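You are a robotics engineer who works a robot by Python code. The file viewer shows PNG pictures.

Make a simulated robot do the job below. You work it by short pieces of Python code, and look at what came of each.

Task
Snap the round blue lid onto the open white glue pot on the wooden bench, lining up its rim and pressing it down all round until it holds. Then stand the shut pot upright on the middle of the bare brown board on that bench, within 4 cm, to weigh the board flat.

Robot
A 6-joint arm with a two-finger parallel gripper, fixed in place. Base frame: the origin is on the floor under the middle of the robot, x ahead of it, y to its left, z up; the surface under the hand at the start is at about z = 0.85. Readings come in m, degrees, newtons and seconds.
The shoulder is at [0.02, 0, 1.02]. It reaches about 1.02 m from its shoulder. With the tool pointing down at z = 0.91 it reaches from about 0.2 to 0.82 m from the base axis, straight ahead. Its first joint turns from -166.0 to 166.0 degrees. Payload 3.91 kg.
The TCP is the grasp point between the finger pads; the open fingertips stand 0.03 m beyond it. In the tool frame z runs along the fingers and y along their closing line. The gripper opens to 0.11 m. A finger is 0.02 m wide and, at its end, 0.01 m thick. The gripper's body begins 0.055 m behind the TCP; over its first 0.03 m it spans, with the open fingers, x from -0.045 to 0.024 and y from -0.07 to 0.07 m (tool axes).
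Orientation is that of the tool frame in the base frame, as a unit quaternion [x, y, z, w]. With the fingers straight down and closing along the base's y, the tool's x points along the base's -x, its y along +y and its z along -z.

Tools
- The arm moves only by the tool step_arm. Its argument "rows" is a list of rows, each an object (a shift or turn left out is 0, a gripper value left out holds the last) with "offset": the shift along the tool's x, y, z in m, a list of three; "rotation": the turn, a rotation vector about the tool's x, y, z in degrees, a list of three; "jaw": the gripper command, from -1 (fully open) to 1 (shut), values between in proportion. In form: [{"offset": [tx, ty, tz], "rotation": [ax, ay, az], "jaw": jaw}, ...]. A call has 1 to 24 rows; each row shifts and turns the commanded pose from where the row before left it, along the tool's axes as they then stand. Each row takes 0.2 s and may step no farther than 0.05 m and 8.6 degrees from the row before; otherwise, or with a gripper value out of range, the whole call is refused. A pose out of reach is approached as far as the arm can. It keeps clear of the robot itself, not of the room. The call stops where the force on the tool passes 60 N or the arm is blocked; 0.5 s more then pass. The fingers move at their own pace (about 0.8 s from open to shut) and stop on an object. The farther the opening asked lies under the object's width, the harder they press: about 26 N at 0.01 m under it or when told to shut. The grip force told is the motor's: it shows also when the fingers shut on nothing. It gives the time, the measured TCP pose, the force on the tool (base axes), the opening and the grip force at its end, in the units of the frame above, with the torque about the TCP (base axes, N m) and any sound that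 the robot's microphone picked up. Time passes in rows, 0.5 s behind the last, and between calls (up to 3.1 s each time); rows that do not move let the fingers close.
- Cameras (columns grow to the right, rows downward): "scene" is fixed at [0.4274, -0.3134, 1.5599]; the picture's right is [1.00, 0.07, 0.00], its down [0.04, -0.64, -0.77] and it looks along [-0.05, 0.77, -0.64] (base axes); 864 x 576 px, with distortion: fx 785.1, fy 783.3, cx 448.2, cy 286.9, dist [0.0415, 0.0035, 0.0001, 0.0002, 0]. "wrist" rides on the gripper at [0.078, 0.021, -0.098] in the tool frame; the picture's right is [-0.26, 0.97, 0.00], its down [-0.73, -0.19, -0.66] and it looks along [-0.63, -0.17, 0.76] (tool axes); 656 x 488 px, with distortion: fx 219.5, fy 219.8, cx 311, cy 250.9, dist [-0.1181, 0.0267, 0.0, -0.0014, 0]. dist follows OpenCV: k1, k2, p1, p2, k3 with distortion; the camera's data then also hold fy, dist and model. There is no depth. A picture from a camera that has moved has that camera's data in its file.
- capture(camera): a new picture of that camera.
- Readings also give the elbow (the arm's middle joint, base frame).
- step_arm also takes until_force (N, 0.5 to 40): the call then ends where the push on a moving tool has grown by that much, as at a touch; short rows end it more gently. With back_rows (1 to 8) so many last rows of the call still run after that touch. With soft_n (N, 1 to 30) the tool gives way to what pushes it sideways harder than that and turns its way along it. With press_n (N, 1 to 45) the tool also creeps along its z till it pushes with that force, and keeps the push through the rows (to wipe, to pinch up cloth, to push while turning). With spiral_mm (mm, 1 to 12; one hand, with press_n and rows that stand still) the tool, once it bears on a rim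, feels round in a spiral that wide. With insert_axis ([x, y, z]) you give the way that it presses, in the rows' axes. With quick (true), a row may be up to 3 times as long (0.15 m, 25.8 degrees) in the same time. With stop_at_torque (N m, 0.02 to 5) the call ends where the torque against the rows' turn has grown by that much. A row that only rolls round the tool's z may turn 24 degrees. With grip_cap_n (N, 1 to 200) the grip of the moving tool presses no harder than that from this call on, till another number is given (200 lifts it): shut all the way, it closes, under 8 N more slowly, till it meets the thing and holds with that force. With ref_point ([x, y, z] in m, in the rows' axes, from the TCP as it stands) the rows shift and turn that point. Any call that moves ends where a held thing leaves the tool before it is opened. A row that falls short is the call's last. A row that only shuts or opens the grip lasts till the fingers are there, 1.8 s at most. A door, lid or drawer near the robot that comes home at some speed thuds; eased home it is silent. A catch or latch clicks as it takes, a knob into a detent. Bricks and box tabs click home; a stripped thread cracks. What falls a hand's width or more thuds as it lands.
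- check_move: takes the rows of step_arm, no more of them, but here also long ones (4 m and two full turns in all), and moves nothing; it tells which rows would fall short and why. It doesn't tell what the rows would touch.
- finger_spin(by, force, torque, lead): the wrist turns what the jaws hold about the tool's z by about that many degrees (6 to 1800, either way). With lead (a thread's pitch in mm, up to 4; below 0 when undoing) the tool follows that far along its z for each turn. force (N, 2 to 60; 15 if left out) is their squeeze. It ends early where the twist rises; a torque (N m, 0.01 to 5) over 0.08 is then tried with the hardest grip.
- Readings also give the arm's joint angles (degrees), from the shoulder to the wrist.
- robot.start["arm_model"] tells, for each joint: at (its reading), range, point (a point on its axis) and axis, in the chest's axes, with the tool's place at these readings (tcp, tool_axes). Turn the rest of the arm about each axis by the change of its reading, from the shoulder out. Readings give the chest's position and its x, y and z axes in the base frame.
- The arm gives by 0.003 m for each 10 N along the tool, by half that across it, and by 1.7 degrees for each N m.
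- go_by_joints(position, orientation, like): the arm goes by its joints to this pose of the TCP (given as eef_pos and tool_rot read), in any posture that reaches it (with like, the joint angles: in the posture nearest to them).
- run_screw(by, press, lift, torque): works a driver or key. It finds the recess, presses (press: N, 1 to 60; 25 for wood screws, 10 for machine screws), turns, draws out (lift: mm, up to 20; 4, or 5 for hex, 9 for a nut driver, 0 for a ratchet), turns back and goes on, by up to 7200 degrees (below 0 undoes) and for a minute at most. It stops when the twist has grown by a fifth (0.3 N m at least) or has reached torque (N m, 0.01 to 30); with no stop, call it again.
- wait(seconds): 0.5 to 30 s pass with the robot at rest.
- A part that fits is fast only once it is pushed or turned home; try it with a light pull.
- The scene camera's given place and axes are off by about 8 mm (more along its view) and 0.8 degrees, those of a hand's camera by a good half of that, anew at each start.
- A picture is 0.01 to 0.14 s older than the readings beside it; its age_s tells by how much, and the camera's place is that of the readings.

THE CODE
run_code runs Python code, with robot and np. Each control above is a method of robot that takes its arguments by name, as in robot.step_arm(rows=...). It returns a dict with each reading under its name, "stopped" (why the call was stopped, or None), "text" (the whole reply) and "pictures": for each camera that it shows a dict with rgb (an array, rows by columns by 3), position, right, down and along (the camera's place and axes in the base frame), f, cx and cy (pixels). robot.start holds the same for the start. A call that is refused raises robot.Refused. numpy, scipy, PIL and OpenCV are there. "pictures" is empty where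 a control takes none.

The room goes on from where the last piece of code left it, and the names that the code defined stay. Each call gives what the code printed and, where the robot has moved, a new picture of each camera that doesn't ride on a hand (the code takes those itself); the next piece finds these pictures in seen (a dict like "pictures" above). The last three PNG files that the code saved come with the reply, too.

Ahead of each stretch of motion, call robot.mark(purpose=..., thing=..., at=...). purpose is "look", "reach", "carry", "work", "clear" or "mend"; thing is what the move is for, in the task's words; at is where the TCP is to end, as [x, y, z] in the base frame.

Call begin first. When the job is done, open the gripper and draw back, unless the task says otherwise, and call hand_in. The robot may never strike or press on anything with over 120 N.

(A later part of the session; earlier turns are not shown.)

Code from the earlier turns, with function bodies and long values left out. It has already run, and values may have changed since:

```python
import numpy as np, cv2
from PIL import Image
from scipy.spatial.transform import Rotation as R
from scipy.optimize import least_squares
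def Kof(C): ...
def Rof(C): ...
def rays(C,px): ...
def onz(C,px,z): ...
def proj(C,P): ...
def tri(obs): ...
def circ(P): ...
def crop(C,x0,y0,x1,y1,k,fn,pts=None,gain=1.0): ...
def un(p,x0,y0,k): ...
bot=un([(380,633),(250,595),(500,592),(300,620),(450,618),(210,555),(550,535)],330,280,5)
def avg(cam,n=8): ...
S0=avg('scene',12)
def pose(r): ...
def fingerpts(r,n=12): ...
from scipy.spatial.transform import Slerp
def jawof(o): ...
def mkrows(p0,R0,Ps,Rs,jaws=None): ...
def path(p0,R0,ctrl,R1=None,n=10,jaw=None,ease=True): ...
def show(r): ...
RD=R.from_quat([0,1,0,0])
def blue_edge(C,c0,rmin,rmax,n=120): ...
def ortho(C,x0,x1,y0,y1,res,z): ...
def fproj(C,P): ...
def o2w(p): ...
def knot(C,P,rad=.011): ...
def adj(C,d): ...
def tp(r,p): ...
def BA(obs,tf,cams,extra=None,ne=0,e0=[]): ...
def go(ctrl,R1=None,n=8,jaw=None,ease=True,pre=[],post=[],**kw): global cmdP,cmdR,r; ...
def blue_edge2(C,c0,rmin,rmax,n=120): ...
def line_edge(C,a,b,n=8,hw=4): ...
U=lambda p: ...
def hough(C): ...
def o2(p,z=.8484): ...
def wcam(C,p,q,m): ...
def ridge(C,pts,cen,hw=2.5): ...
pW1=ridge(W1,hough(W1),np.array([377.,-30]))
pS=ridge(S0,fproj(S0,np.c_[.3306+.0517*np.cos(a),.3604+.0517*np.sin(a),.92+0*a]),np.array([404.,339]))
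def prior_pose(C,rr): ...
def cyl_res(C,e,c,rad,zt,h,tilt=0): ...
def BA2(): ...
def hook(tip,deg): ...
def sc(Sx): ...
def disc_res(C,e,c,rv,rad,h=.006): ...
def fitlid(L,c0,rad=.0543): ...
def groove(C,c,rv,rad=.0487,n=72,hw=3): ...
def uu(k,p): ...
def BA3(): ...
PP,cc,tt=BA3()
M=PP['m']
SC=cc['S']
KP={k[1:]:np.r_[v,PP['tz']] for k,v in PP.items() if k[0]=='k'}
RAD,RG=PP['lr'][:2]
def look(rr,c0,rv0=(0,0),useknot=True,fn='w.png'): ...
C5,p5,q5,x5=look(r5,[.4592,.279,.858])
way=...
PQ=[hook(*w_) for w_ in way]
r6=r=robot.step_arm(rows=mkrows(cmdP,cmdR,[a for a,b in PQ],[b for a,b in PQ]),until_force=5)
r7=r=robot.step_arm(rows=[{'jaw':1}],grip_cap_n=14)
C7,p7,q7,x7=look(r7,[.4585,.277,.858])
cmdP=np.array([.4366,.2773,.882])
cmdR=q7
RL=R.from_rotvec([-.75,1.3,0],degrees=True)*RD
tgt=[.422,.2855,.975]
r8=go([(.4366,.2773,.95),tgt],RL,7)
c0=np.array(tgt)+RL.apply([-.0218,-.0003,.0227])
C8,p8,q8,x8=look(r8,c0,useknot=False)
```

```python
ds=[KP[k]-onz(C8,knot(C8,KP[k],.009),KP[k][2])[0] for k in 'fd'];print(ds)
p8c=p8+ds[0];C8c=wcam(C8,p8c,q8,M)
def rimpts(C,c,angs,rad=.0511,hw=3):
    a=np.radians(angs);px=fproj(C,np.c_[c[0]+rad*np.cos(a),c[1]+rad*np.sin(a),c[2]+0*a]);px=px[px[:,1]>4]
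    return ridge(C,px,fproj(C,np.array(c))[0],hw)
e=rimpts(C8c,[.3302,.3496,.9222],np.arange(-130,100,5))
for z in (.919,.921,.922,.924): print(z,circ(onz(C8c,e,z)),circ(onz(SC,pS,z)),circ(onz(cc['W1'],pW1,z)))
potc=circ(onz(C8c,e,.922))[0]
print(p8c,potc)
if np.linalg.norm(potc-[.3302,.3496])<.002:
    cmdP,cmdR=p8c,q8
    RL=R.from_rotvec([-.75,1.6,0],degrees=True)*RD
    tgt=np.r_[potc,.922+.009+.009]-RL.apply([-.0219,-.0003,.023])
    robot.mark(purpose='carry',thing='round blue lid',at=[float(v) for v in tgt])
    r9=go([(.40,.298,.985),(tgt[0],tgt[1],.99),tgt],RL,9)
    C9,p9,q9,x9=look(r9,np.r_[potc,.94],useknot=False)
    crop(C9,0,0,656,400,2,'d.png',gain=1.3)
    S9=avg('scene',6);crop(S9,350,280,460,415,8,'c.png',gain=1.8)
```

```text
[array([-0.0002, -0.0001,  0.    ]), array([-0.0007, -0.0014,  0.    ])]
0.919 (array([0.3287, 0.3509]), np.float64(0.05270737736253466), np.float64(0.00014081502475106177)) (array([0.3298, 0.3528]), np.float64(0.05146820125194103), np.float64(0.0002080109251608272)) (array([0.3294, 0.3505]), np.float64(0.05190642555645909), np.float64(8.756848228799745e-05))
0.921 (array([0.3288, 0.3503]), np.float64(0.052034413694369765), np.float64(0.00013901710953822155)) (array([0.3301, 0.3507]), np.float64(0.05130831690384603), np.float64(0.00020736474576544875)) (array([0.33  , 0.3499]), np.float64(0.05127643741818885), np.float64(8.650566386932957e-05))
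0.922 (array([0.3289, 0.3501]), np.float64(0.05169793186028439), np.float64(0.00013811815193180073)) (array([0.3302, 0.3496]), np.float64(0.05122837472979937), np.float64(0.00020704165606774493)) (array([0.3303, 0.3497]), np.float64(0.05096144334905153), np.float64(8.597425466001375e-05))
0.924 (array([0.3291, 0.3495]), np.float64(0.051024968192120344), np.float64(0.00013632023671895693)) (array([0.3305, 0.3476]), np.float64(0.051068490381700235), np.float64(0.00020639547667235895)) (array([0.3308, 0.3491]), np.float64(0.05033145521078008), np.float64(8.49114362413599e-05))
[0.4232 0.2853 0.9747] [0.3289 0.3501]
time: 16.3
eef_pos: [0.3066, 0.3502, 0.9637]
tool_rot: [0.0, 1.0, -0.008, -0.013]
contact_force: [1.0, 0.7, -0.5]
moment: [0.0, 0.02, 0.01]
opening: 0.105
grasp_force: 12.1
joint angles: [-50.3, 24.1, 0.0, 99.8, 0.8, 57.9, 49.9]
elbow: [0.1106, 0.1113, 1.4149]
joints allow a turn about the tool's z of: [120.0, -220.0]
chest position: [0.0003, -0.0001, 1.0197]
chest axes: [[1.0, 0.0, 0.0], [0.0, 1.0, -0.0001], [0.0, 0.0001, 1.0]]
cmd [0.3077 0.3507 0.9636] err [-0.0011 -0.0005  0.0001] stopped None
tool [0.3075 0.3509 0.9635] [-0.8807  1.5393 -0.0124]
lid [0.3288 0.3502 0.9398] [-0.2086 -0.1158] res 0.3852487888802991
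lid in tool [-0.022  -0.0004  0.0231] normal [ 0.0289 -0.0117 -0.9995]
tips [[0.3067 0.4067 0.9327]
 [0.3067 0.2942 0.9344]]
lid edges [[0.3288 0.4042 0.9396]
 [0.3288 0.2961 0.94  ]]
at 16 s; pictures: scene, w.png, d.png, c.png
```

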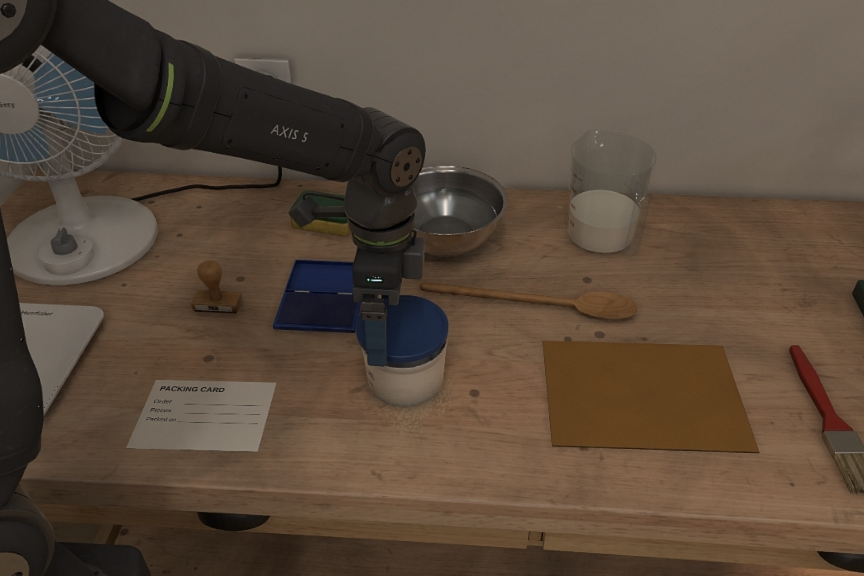

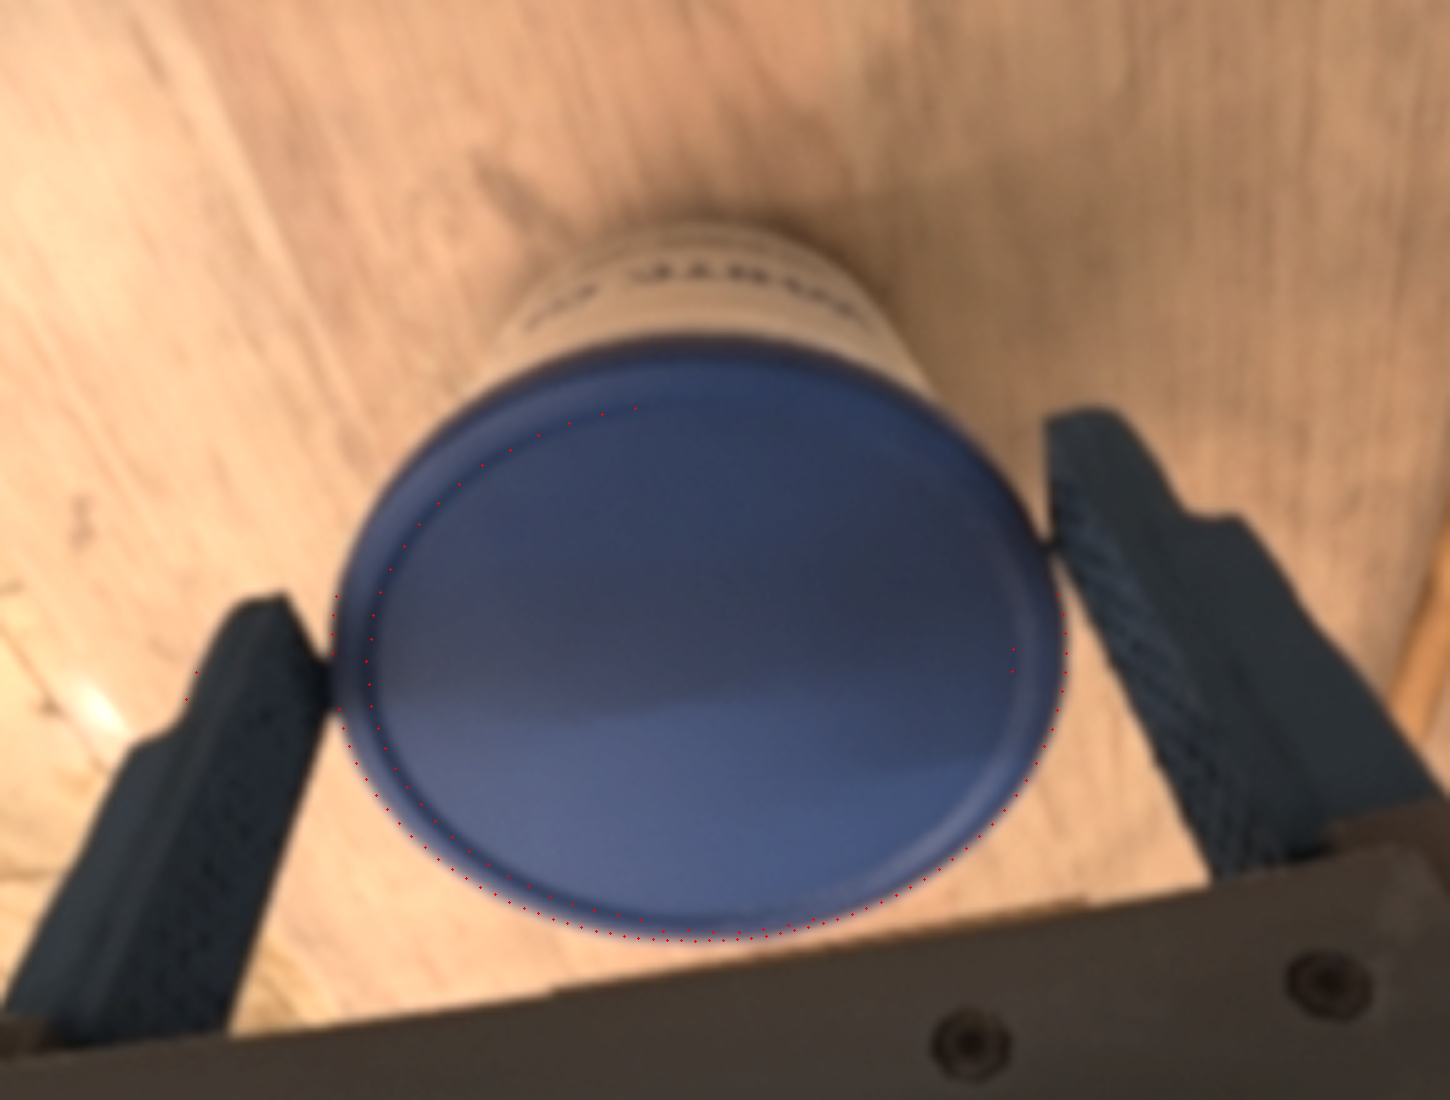

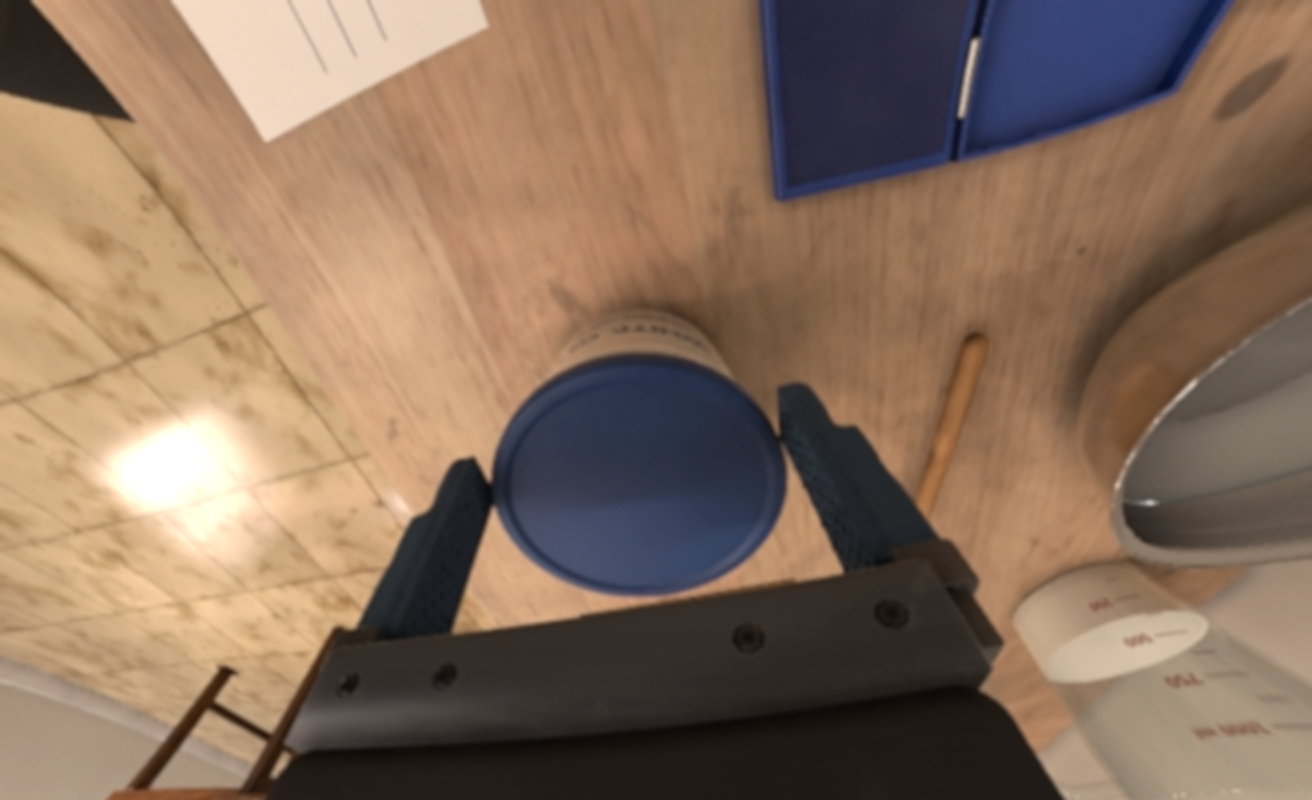

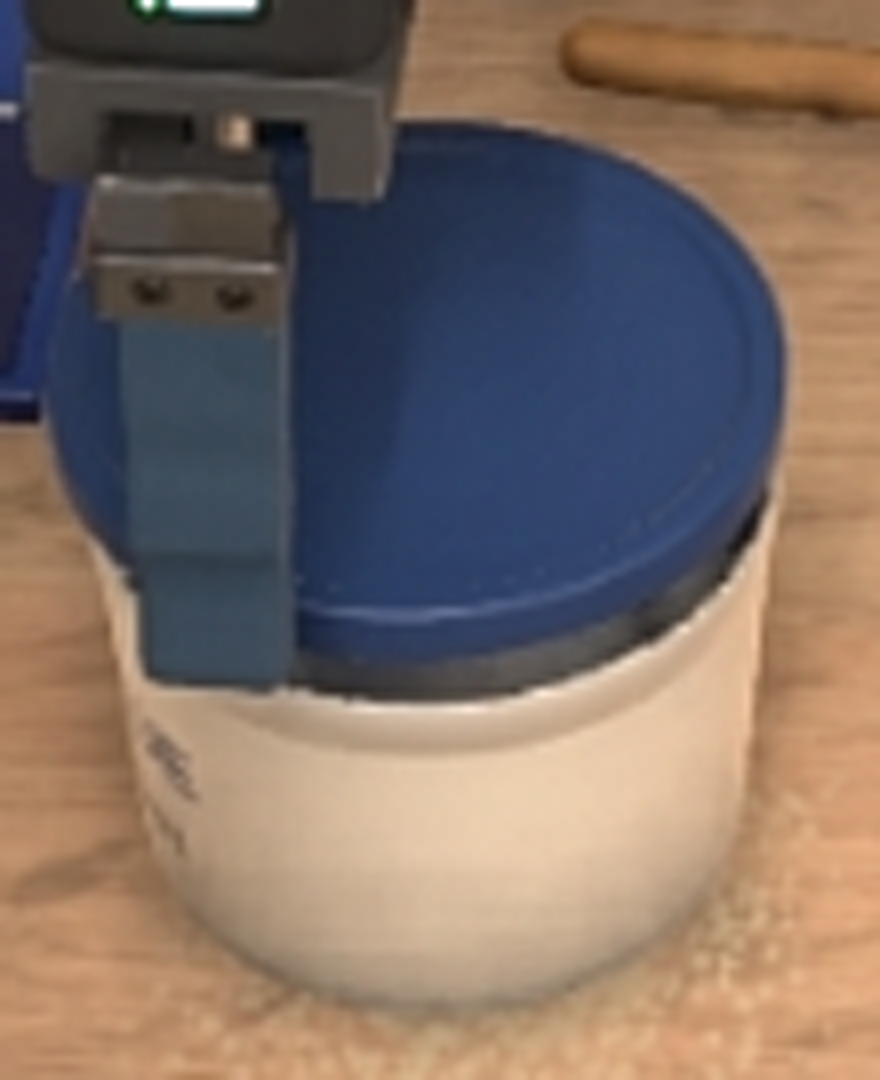

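```python
e=blue_edge(S9,(402,328),15,60);e=e[(e[:,0]>401)|((e[:,0]<362)&(e[:,1]>333)&(e[:,1]<346)&(e[:,0]>353))]
for z in (.939,.94,.941):
    s=least_squares(lambda x:disc_res(SC,e[e[:,1]<340] if 0 else e[(e[:,1]<342)|(e[:,0]<365)],np.r_[x,z],[0,0],RAD,.007)/.0003,[.329,.35],x_scale=.001,loss='soft_l1');print(z,s.x,np.median(np.abs(s.fun)))
for k,px in (('l',un((267,142),0,0,2)),('k',un((489,27),0,0,2)),('c',knot(C9,KP['c']))): print(k,KP[k]-onz(C9,px,KP[k][2])[0])
print(circ(onz(SC,bot,.8505)))
a=np.linspace(0,2*np.pi,90);pts=[]
for z,rr_ in ((.8505,.0447),(.87,.0463),(.89,.048),(.914,.05),(.9225,.0512)): pts.append(np.c_[.3302+rr_*np.cos(a),.3496+rr_*np.sin(a),z+0*a])
pts=np.vstack(pts)
crop(C9,255,140,395,220,10,'w.png',fproj(C9,pts),gain=1.4)
crop(S0,350,300,460,415,9,'c.png',fproj(SC,pts),gain=1.6)
im=C9['f32'];rat=im[...,2]/(im[...,0]+1);v=rat[140:220,255:395];v=np.clip((v-.55)/.2,0,1)*255
Image.fromarray(cv2.resize(v.astype(np.uint8),None,fx=10,fy=10,interpolation=cv2.INTER_CUBIC)).save('d.png')
```

```text
0.939 [0.328  0.3527] 0.3697210518111468
0.94 [0.3281 0.3515] 0.4153067039163137
0.941 [0.3282 0.3504] 0.4096794626502985
l [-0.0002 -0.0014  0.    ]
k [ 0.     -0.0001  0.    ]
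c [0.     0.0006 0.    ]
(array([0.3298, 0.3498]), np.float64(0.04468731393453412), np.float64(0.00028531696386237086))
at 16 s; pictures: w.png, c.png, d.png
```

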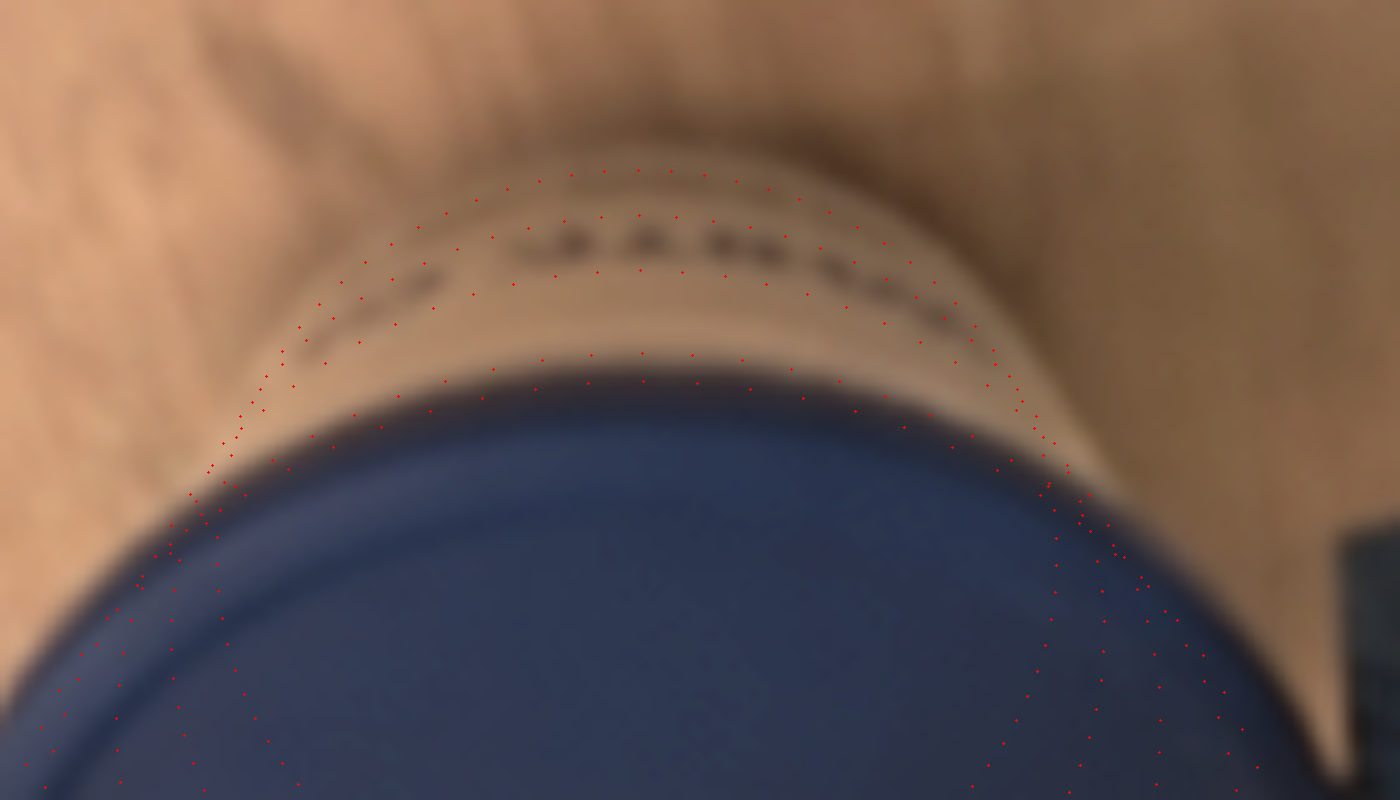

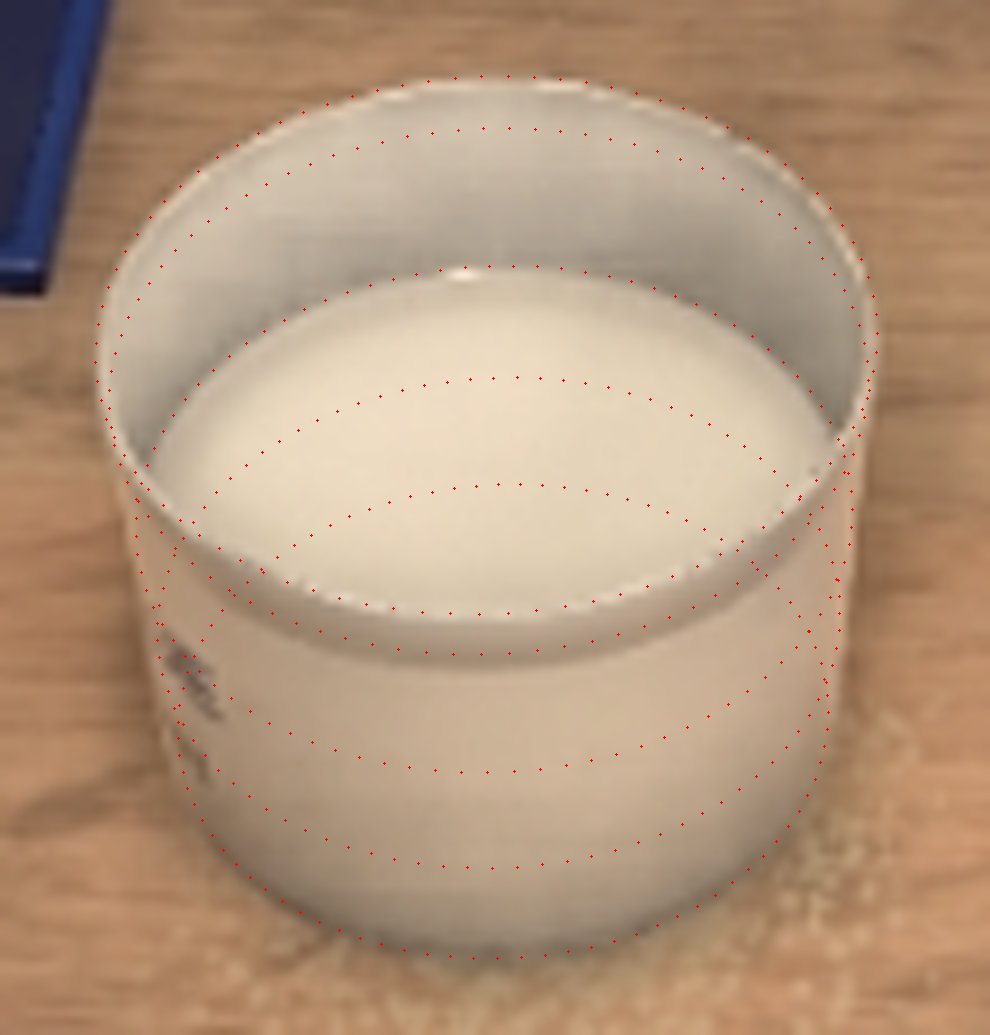

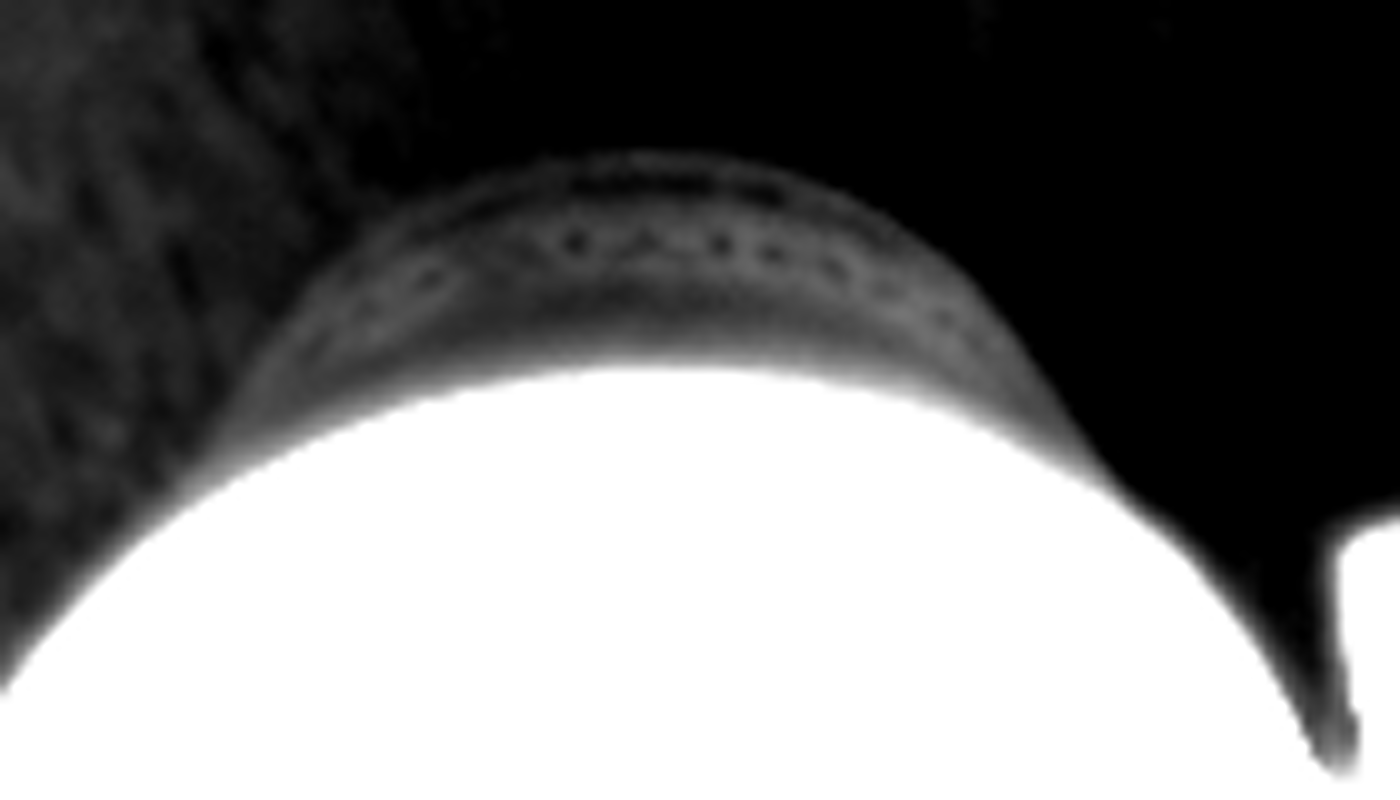

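```python
cmdP,cmdR=p9.copy(),q9
tgt=p9+[.0017,-.0003,-.018]
robot.mark(purpose='carry',thing='round blue lid',at=[float(v) for v in tgt])
Ps=[p9+[.0017*f,-.0003*f,-z] for f,z in ((.5,.0015),(.9,.0035),(1,.0055),(1,.0072),(1,.0086),(1,.0098),(1,.011),(1,.012),(1,.013),(1,.014),(1,.015),(1,.016),(1,.017),(1,.018))]
r10=r=robot.step_arm(rows=mkrows(cmdP,cmdR,Ps,[q9]*len(Ps)),until_force=7);show(r)
C10,p10,q10,x10=look(r10,np.array(r['eef_pos'])+q9.apply([-.022,-.0004,.0231]),useknot=False)
S10=avg('scene',6);crop(S10,350,280,460,415,8,'c.png',gain=1.8)
```

```text
time: 19.9
eef_pos: [0.3085, 0.3512, 0.9487]
tool_rot: [0.0, 1.0, -0.007, -0.013]
contact_force: [-0.9, -1.2, 2.5]
moment: [0.03, -0.03, 0.02]
opening: 0.105
grasp_force: 12.0
joint angles: [-50.2, 25.5, 0.0, 100.4, 0.8, 55.7, 49.7]
elbow: [0.117, 0.1156, 1.4138]
joints allow a turn about the tool's z of: [120.0, -220.0]
chest position: [0.0003, -0.0001, 1.0197]
chest axes: [[1.0, 0.0, 0.0], [0.0, 1.0, 0.0], [0.0, 0.0, 1.0]]
stopped in row 14: the force on the tool changed by as much as was asked; the commanded pose now lies on the row's line, as far along as the tool got
tool [0.3089 0.3511 0.9481] [-0.7541  1.4781  0.0049]
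lid [0.3303 0.3505 0.9244] [-0.2411 -0.2026] res 0.3682556350743417
lid in tool [-0.0219 -0.0003  0.0231] normal [ 0.0293 -0.009  -0.9995]
tips [[0.3081 0.4069 0.9173]
 [0.3082 0.2944 0.9188]]
lid edges [[0.3303 0.4045 0.9242]
 [0.3303 0.2964 0.9246]]
at 20 s; pictures: scene, w.png, c.png
```

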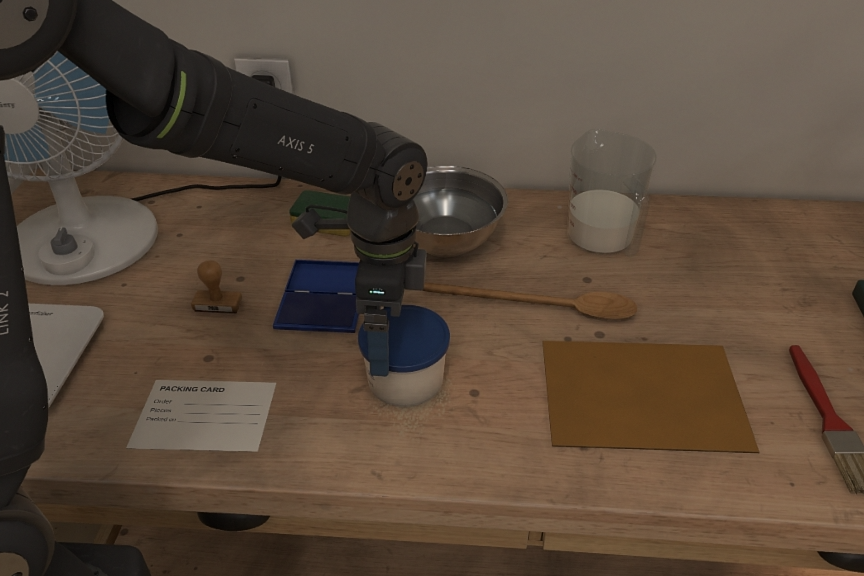

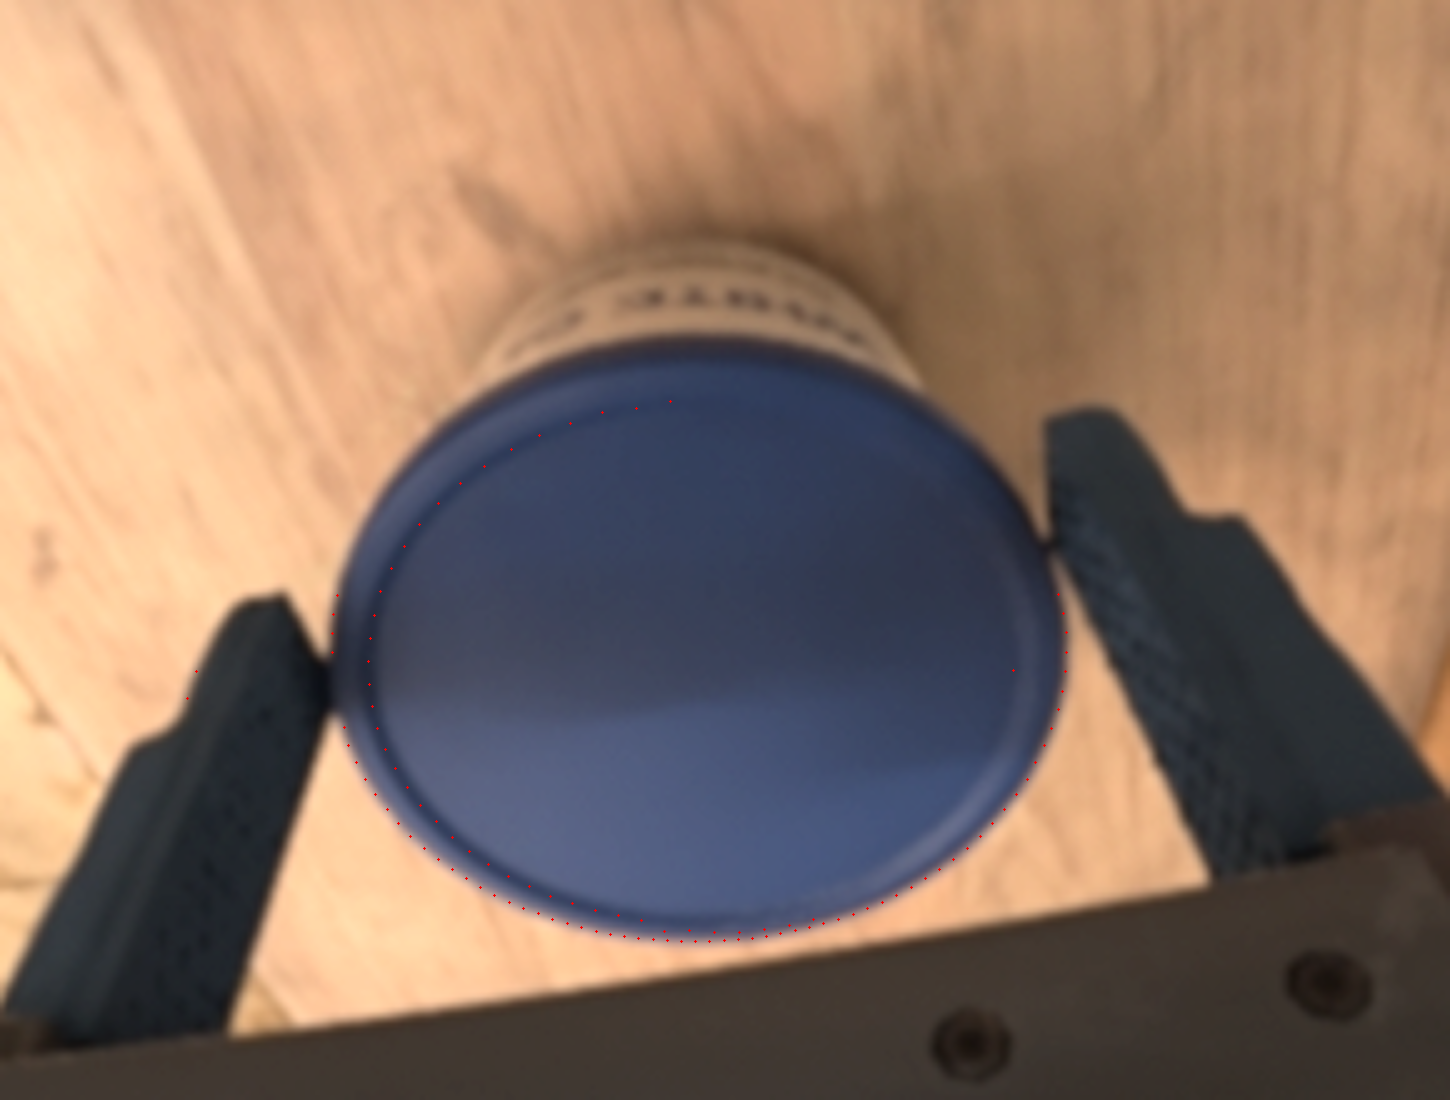

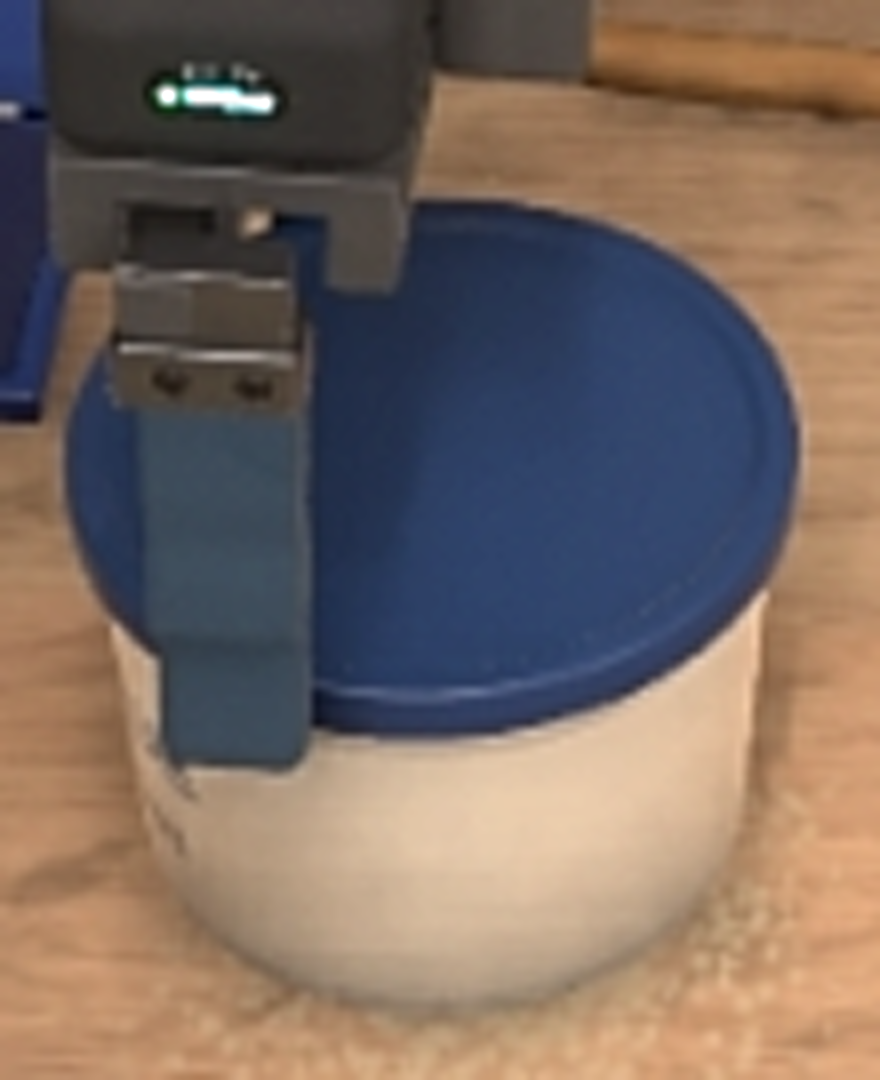

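```python
cmdP,cmdR=p10-[0,0,.0005],q10
PC=np.array([.3303,.3499])
robot.mark(purpose='clear',thing='round blue lid',at=[float(cmdP[0]),float(cmdP[1]),.965])
tgt=np.r_[PC,.961]
Ps=[cmdP,cmdP+[0,0,.003],cmdP+[0,0,.010],cmdP+[.003,0,.016],cmdP+[.010,-.0005,.019],np.r_[PC+[-.004,0],.966],np.r_[PC+[-.001,0],.9635],tgt]
sl=Slerp([0,1],R.concatenate([cmdR,RD]))
rows=mkrows(cmdP,cmdR,Ps,[sl(t) for t in (0,0,0,.2,.5,.8,1,1)],[-1,None,None,None,jawof(.088),None,None,None]);rows[0]={'jaw':-1}
r11=r=robot.step_arm(rows=rows);show(r);cmdP,cmdR=tgt,RD
C11,p11,q11,x11=look(r11,np.r_[PC,.9245],useknot=False)
S11=avg('scene',6);crop(S11,350,280,460,415,8,'c.png',gain=1.8)
```

```text
time: 22.4
eef_pos: [0.3316, 0.3498, 0.961]
tool_rot: [-0.001, 1.0, -0.002, -0.003]
contact_force: [-0.2, -0.4, -0.3]
moment: [0.01, 0.0, 0.01]
opening: 0.0898
grasp_force: 0.0
joint angles: [-48.3, 25.3, 0.0, 98.3, 0.3, 56.8, 48.1]
elbow: [0.1215, 0.115, 1.4101]
joints allow a turn about the tool's z of: [120.0, -220.0]
chest position: [0.0003, -0.0001, 1.0197]
chest axes: [[1.0, 0.0, 0.0], [0.0, 1.0, 0.0], [0.0, 0.0, 1.0]]
tool [0.3312 0.3506 0.9615] [-0.1854  0.4012  0.0785]
lid [0.3013 0.3706 0.9452] [-26.7327  -6.7124] res 1.7469837426127568
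lid in tool [0.0298 0.02   0.0164] normal [ 0.1183  0.4461 -0.8871]
tips [[0.3309 0.4067 0.9313]
 [0.331  0.2943 0.9316]]
lid edges [[0.3027 0.4188 0.921 ]
 [0.2998 0.3223 0.9695]]
at 22 s; pictures: scene, w.png, c.png
```

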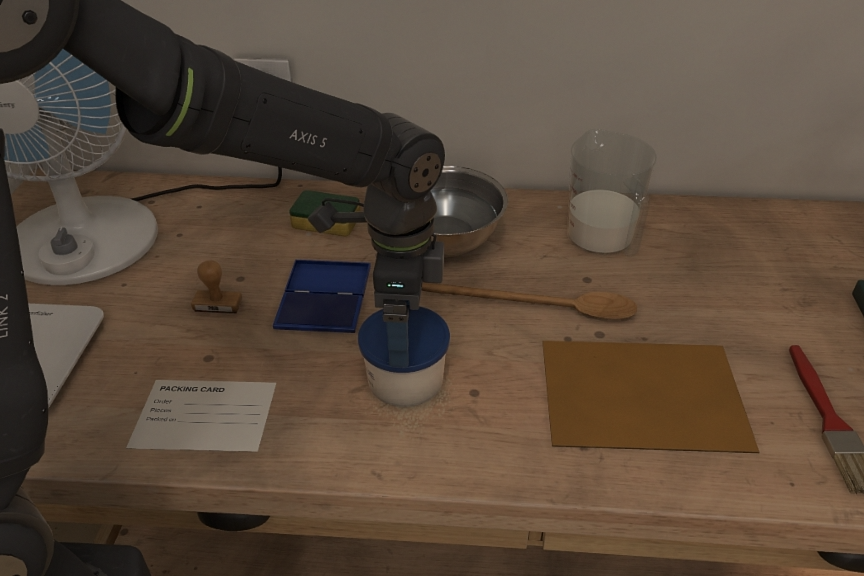

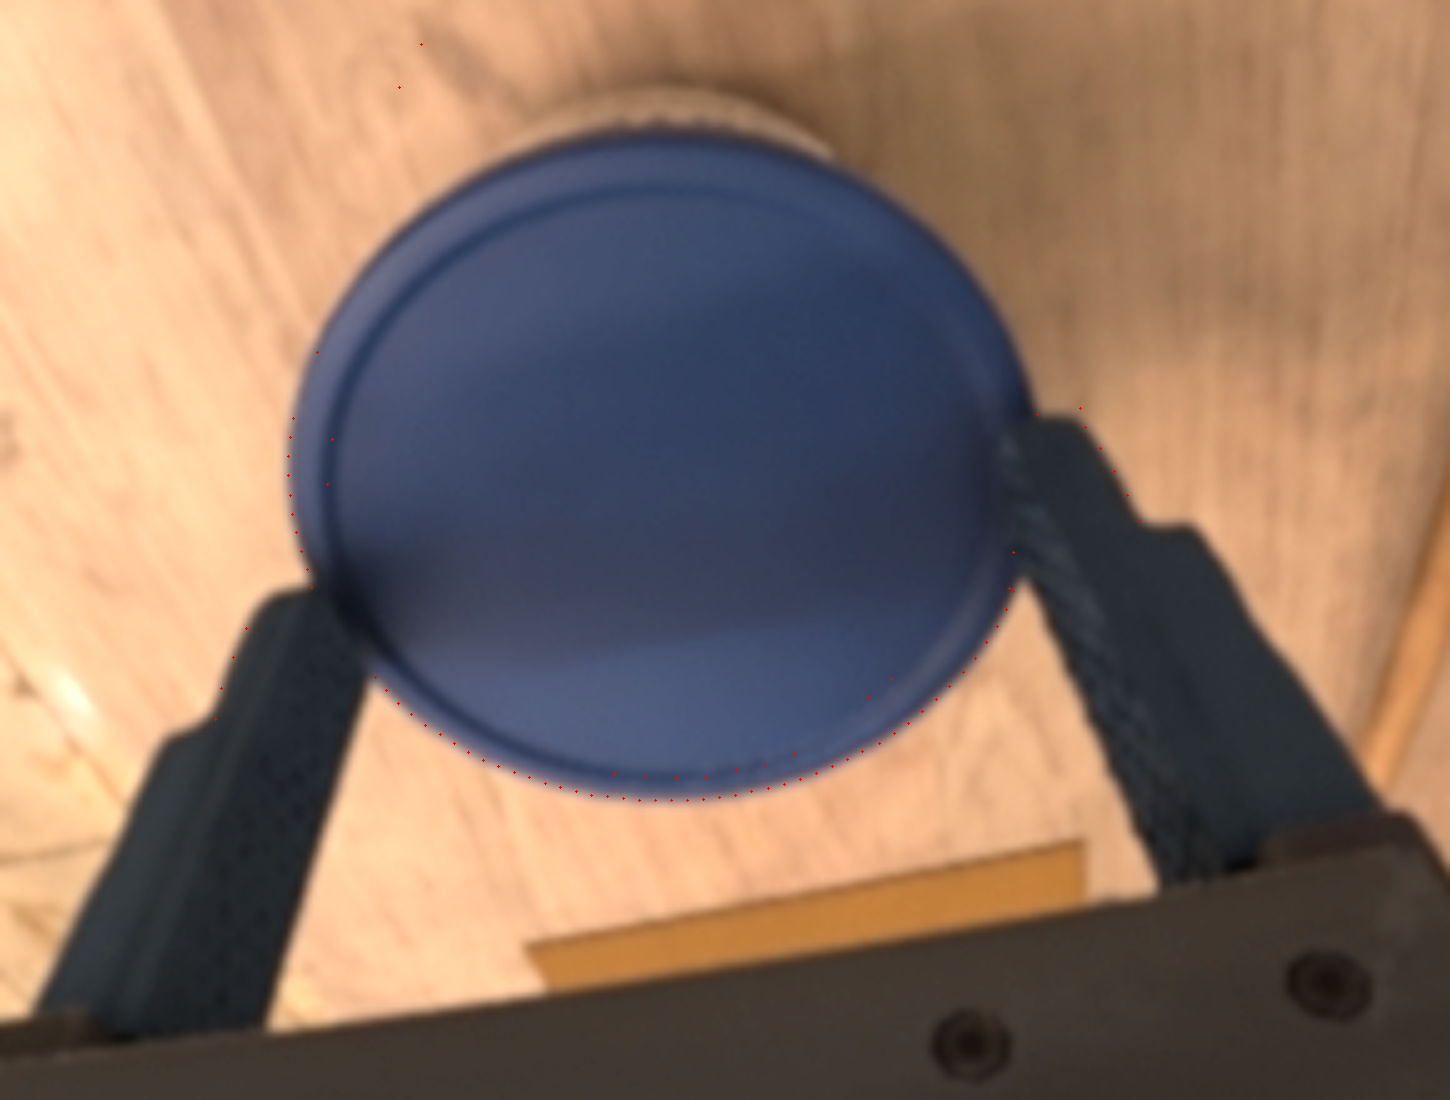

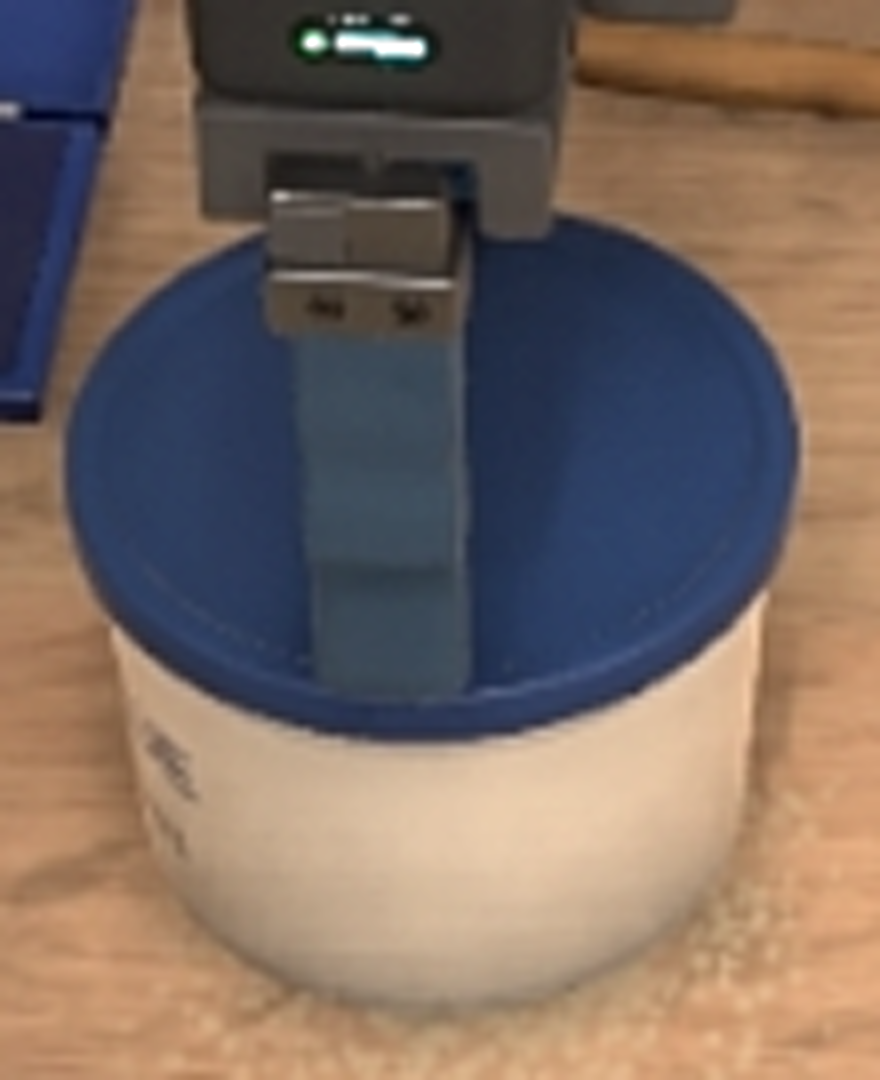

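```python
cmdP,cmdR=p11.copy(),q11
tgt=np.r_[PC,.9428]
robot.mark(purpose='work',thing='round blue lid',at=[float(PC[0]),float(PC[1]),.954])
zs=[.9595,.9565,.954,.9515,.949,.9465,.9443,.9428,.9428,.9428]
Ps=[np.r_[PC,z] for z in zs]
r12=r=robot.step_arm(rows=mkrows(cmdP,cmdR,Ps,[RD]*len(Ps)));show(r);cmdP,cmdR=tgt,RD
W12=avg('wrist',6);crop(W12,180,110,470,330,4,'w.png',gain=1.6)
S12=avg('scene',6);crop(S12,350,280,460,415,8,'c.png',gain=1.8)
```

```text
time: 24.6
eef_pos: [0.3288, 0.3491, 0.9549]
tool_rot: [0.0, 1.0, 0.001, 0.001]
contact_force: [-2.7, -3.2, 33.0]
mean force: [-3.67, -2.95, 33.03]
moment: [-0.36, 0.12, 0.03]
opening: 0.0876
grasp_force: 1.2
joint angles: [-48.4, 25.5, 0.0, 99.1, -0.1, 55.2, 48.4]
elbow: [0.1221, 0.1136, 1.4125]
joints allow a turn about the tool's z of: [120.0, -220.0]
chest position: [-0.0001, -0.0005, 1.0197]
chest axes: [[1.0, 0.0, 0.0005], [0.0, 1.0, 0.0005], [-0.0005, -0.0005, 1.0]]
heard: snap
at 25 s; pictures: scene, w.png, c.png
```

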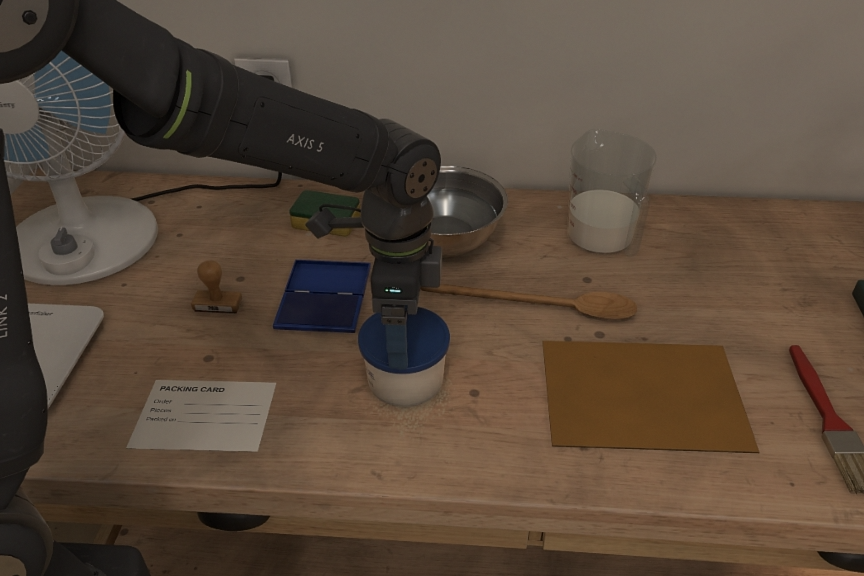

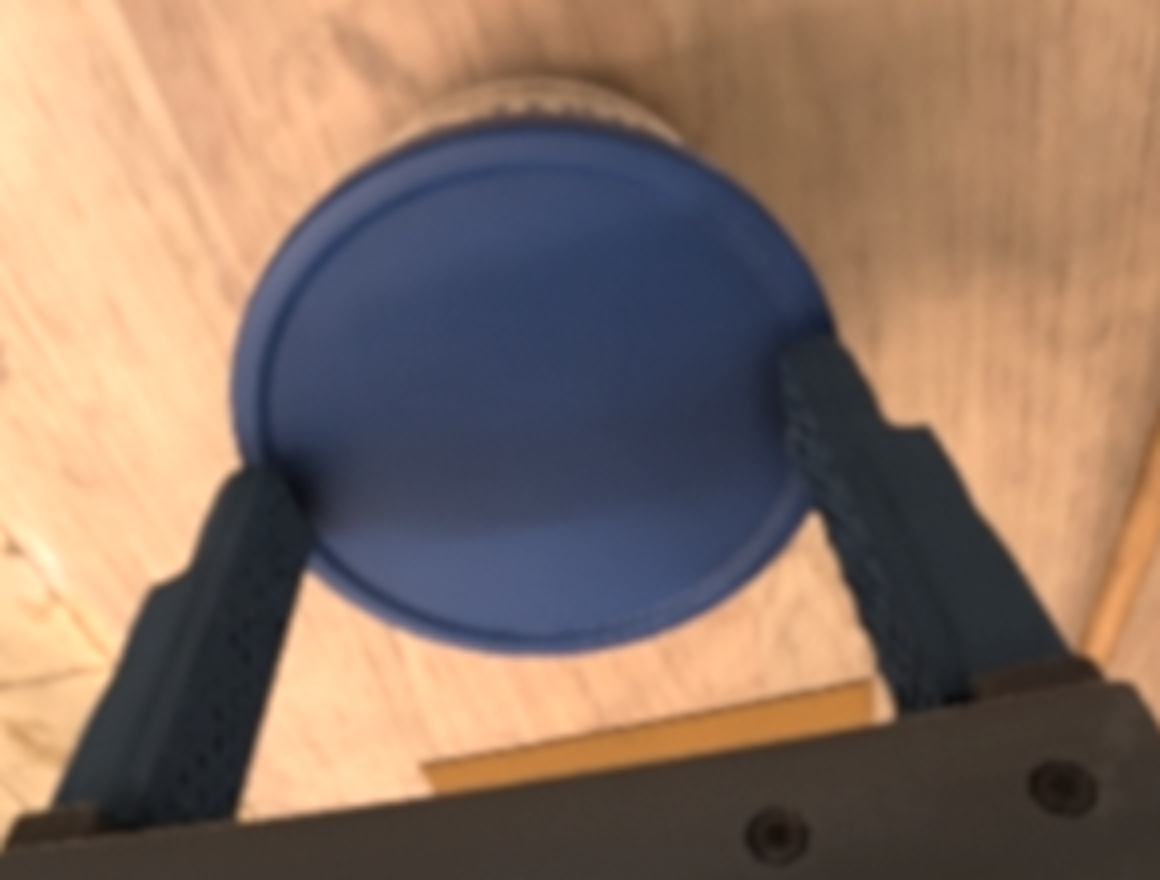

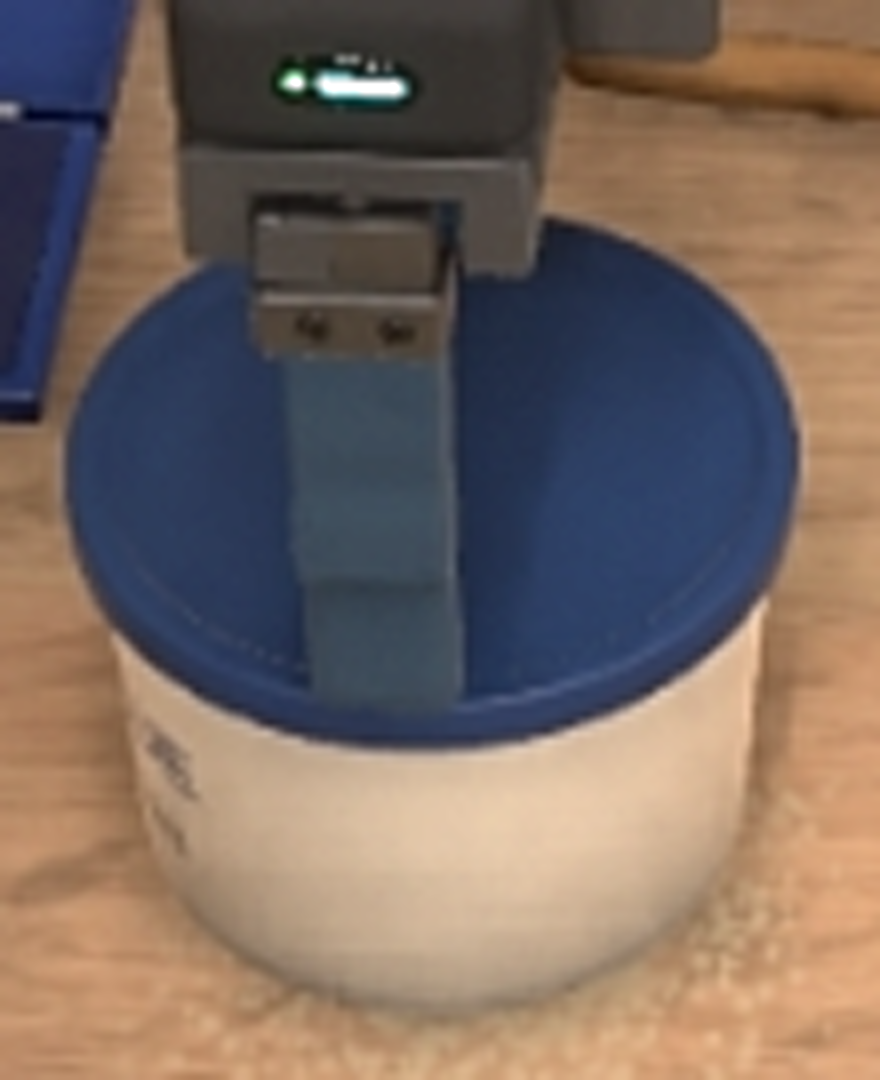

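```python
robot.mark(purpose='work',thing='round blue lid',at=[float(PC[0]),float(PC[1]),.954])
rows=[{'offset':[0,0,-d]} for d in (.005,.008,.0055)]+[{'rotation':[0,0,a]} for a in (10,20,24,22,14)]+[{'offset':[0,0,d]} for d in (.002,.003,.003,.003,.003,.003,.0025)]+[{},{}]
r13=r=robot.step_arm(rows=rows);show(r)
R90=RD*R.from_euler('z',90,degrees=True);cmdP,cmdR=np.r_[PC,.9418],R90
W13=avg('wrist',6);crop(W13,180,110,470,330,4,'w.png',gain=1.6)
S13=avg('scene',6);crop(S13,340,280,470,415,8,'c.png',gain=1.8)
BC=onz(SC,[(542.5,341),(723,346),(758,452),(552.5,445.5)],.851);print(BC,BC.mean(0))
```

```text
time: 28.1
eef_pos: [0.329, 0.3496, 0.9548]
tool_rot: [0.708, 0.706, 0.003, -0.002]
contact_force: [-3.6, -4.1, 35.5]
mean force: [-3.27, -4.23, 34.85]
moment: [-0.19, 0.21, 0.03]
opening: 0.087
grasp_force: 0.0
joint angles: [-48.4, 25.5, 0.0, 99.1, 0.2, 55.2, 138.4]
elbow: [0.1221, 0.1136, 1.4125]
joints allow a turn about the tool's z of: [30.0, -310.0]
chest position: [-0.0001, -0.0006, 1.0197]
chest axes: [[1.0, 0.0, 0.0005], [0.0, 1.0, 0.0005], [-0.0005, -0.0005, 1.0]]
[[0.5017 0.4288 0.851 ]
 [0.734  0.4361 0.851 ]
 [0.7378 0.2652 0.851 ]
 [0.5081 0.2573 0.851 ]] [0.6204 0.3468 0.851 ]
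at 28 s; pictures: scene, w.png, c.png
```

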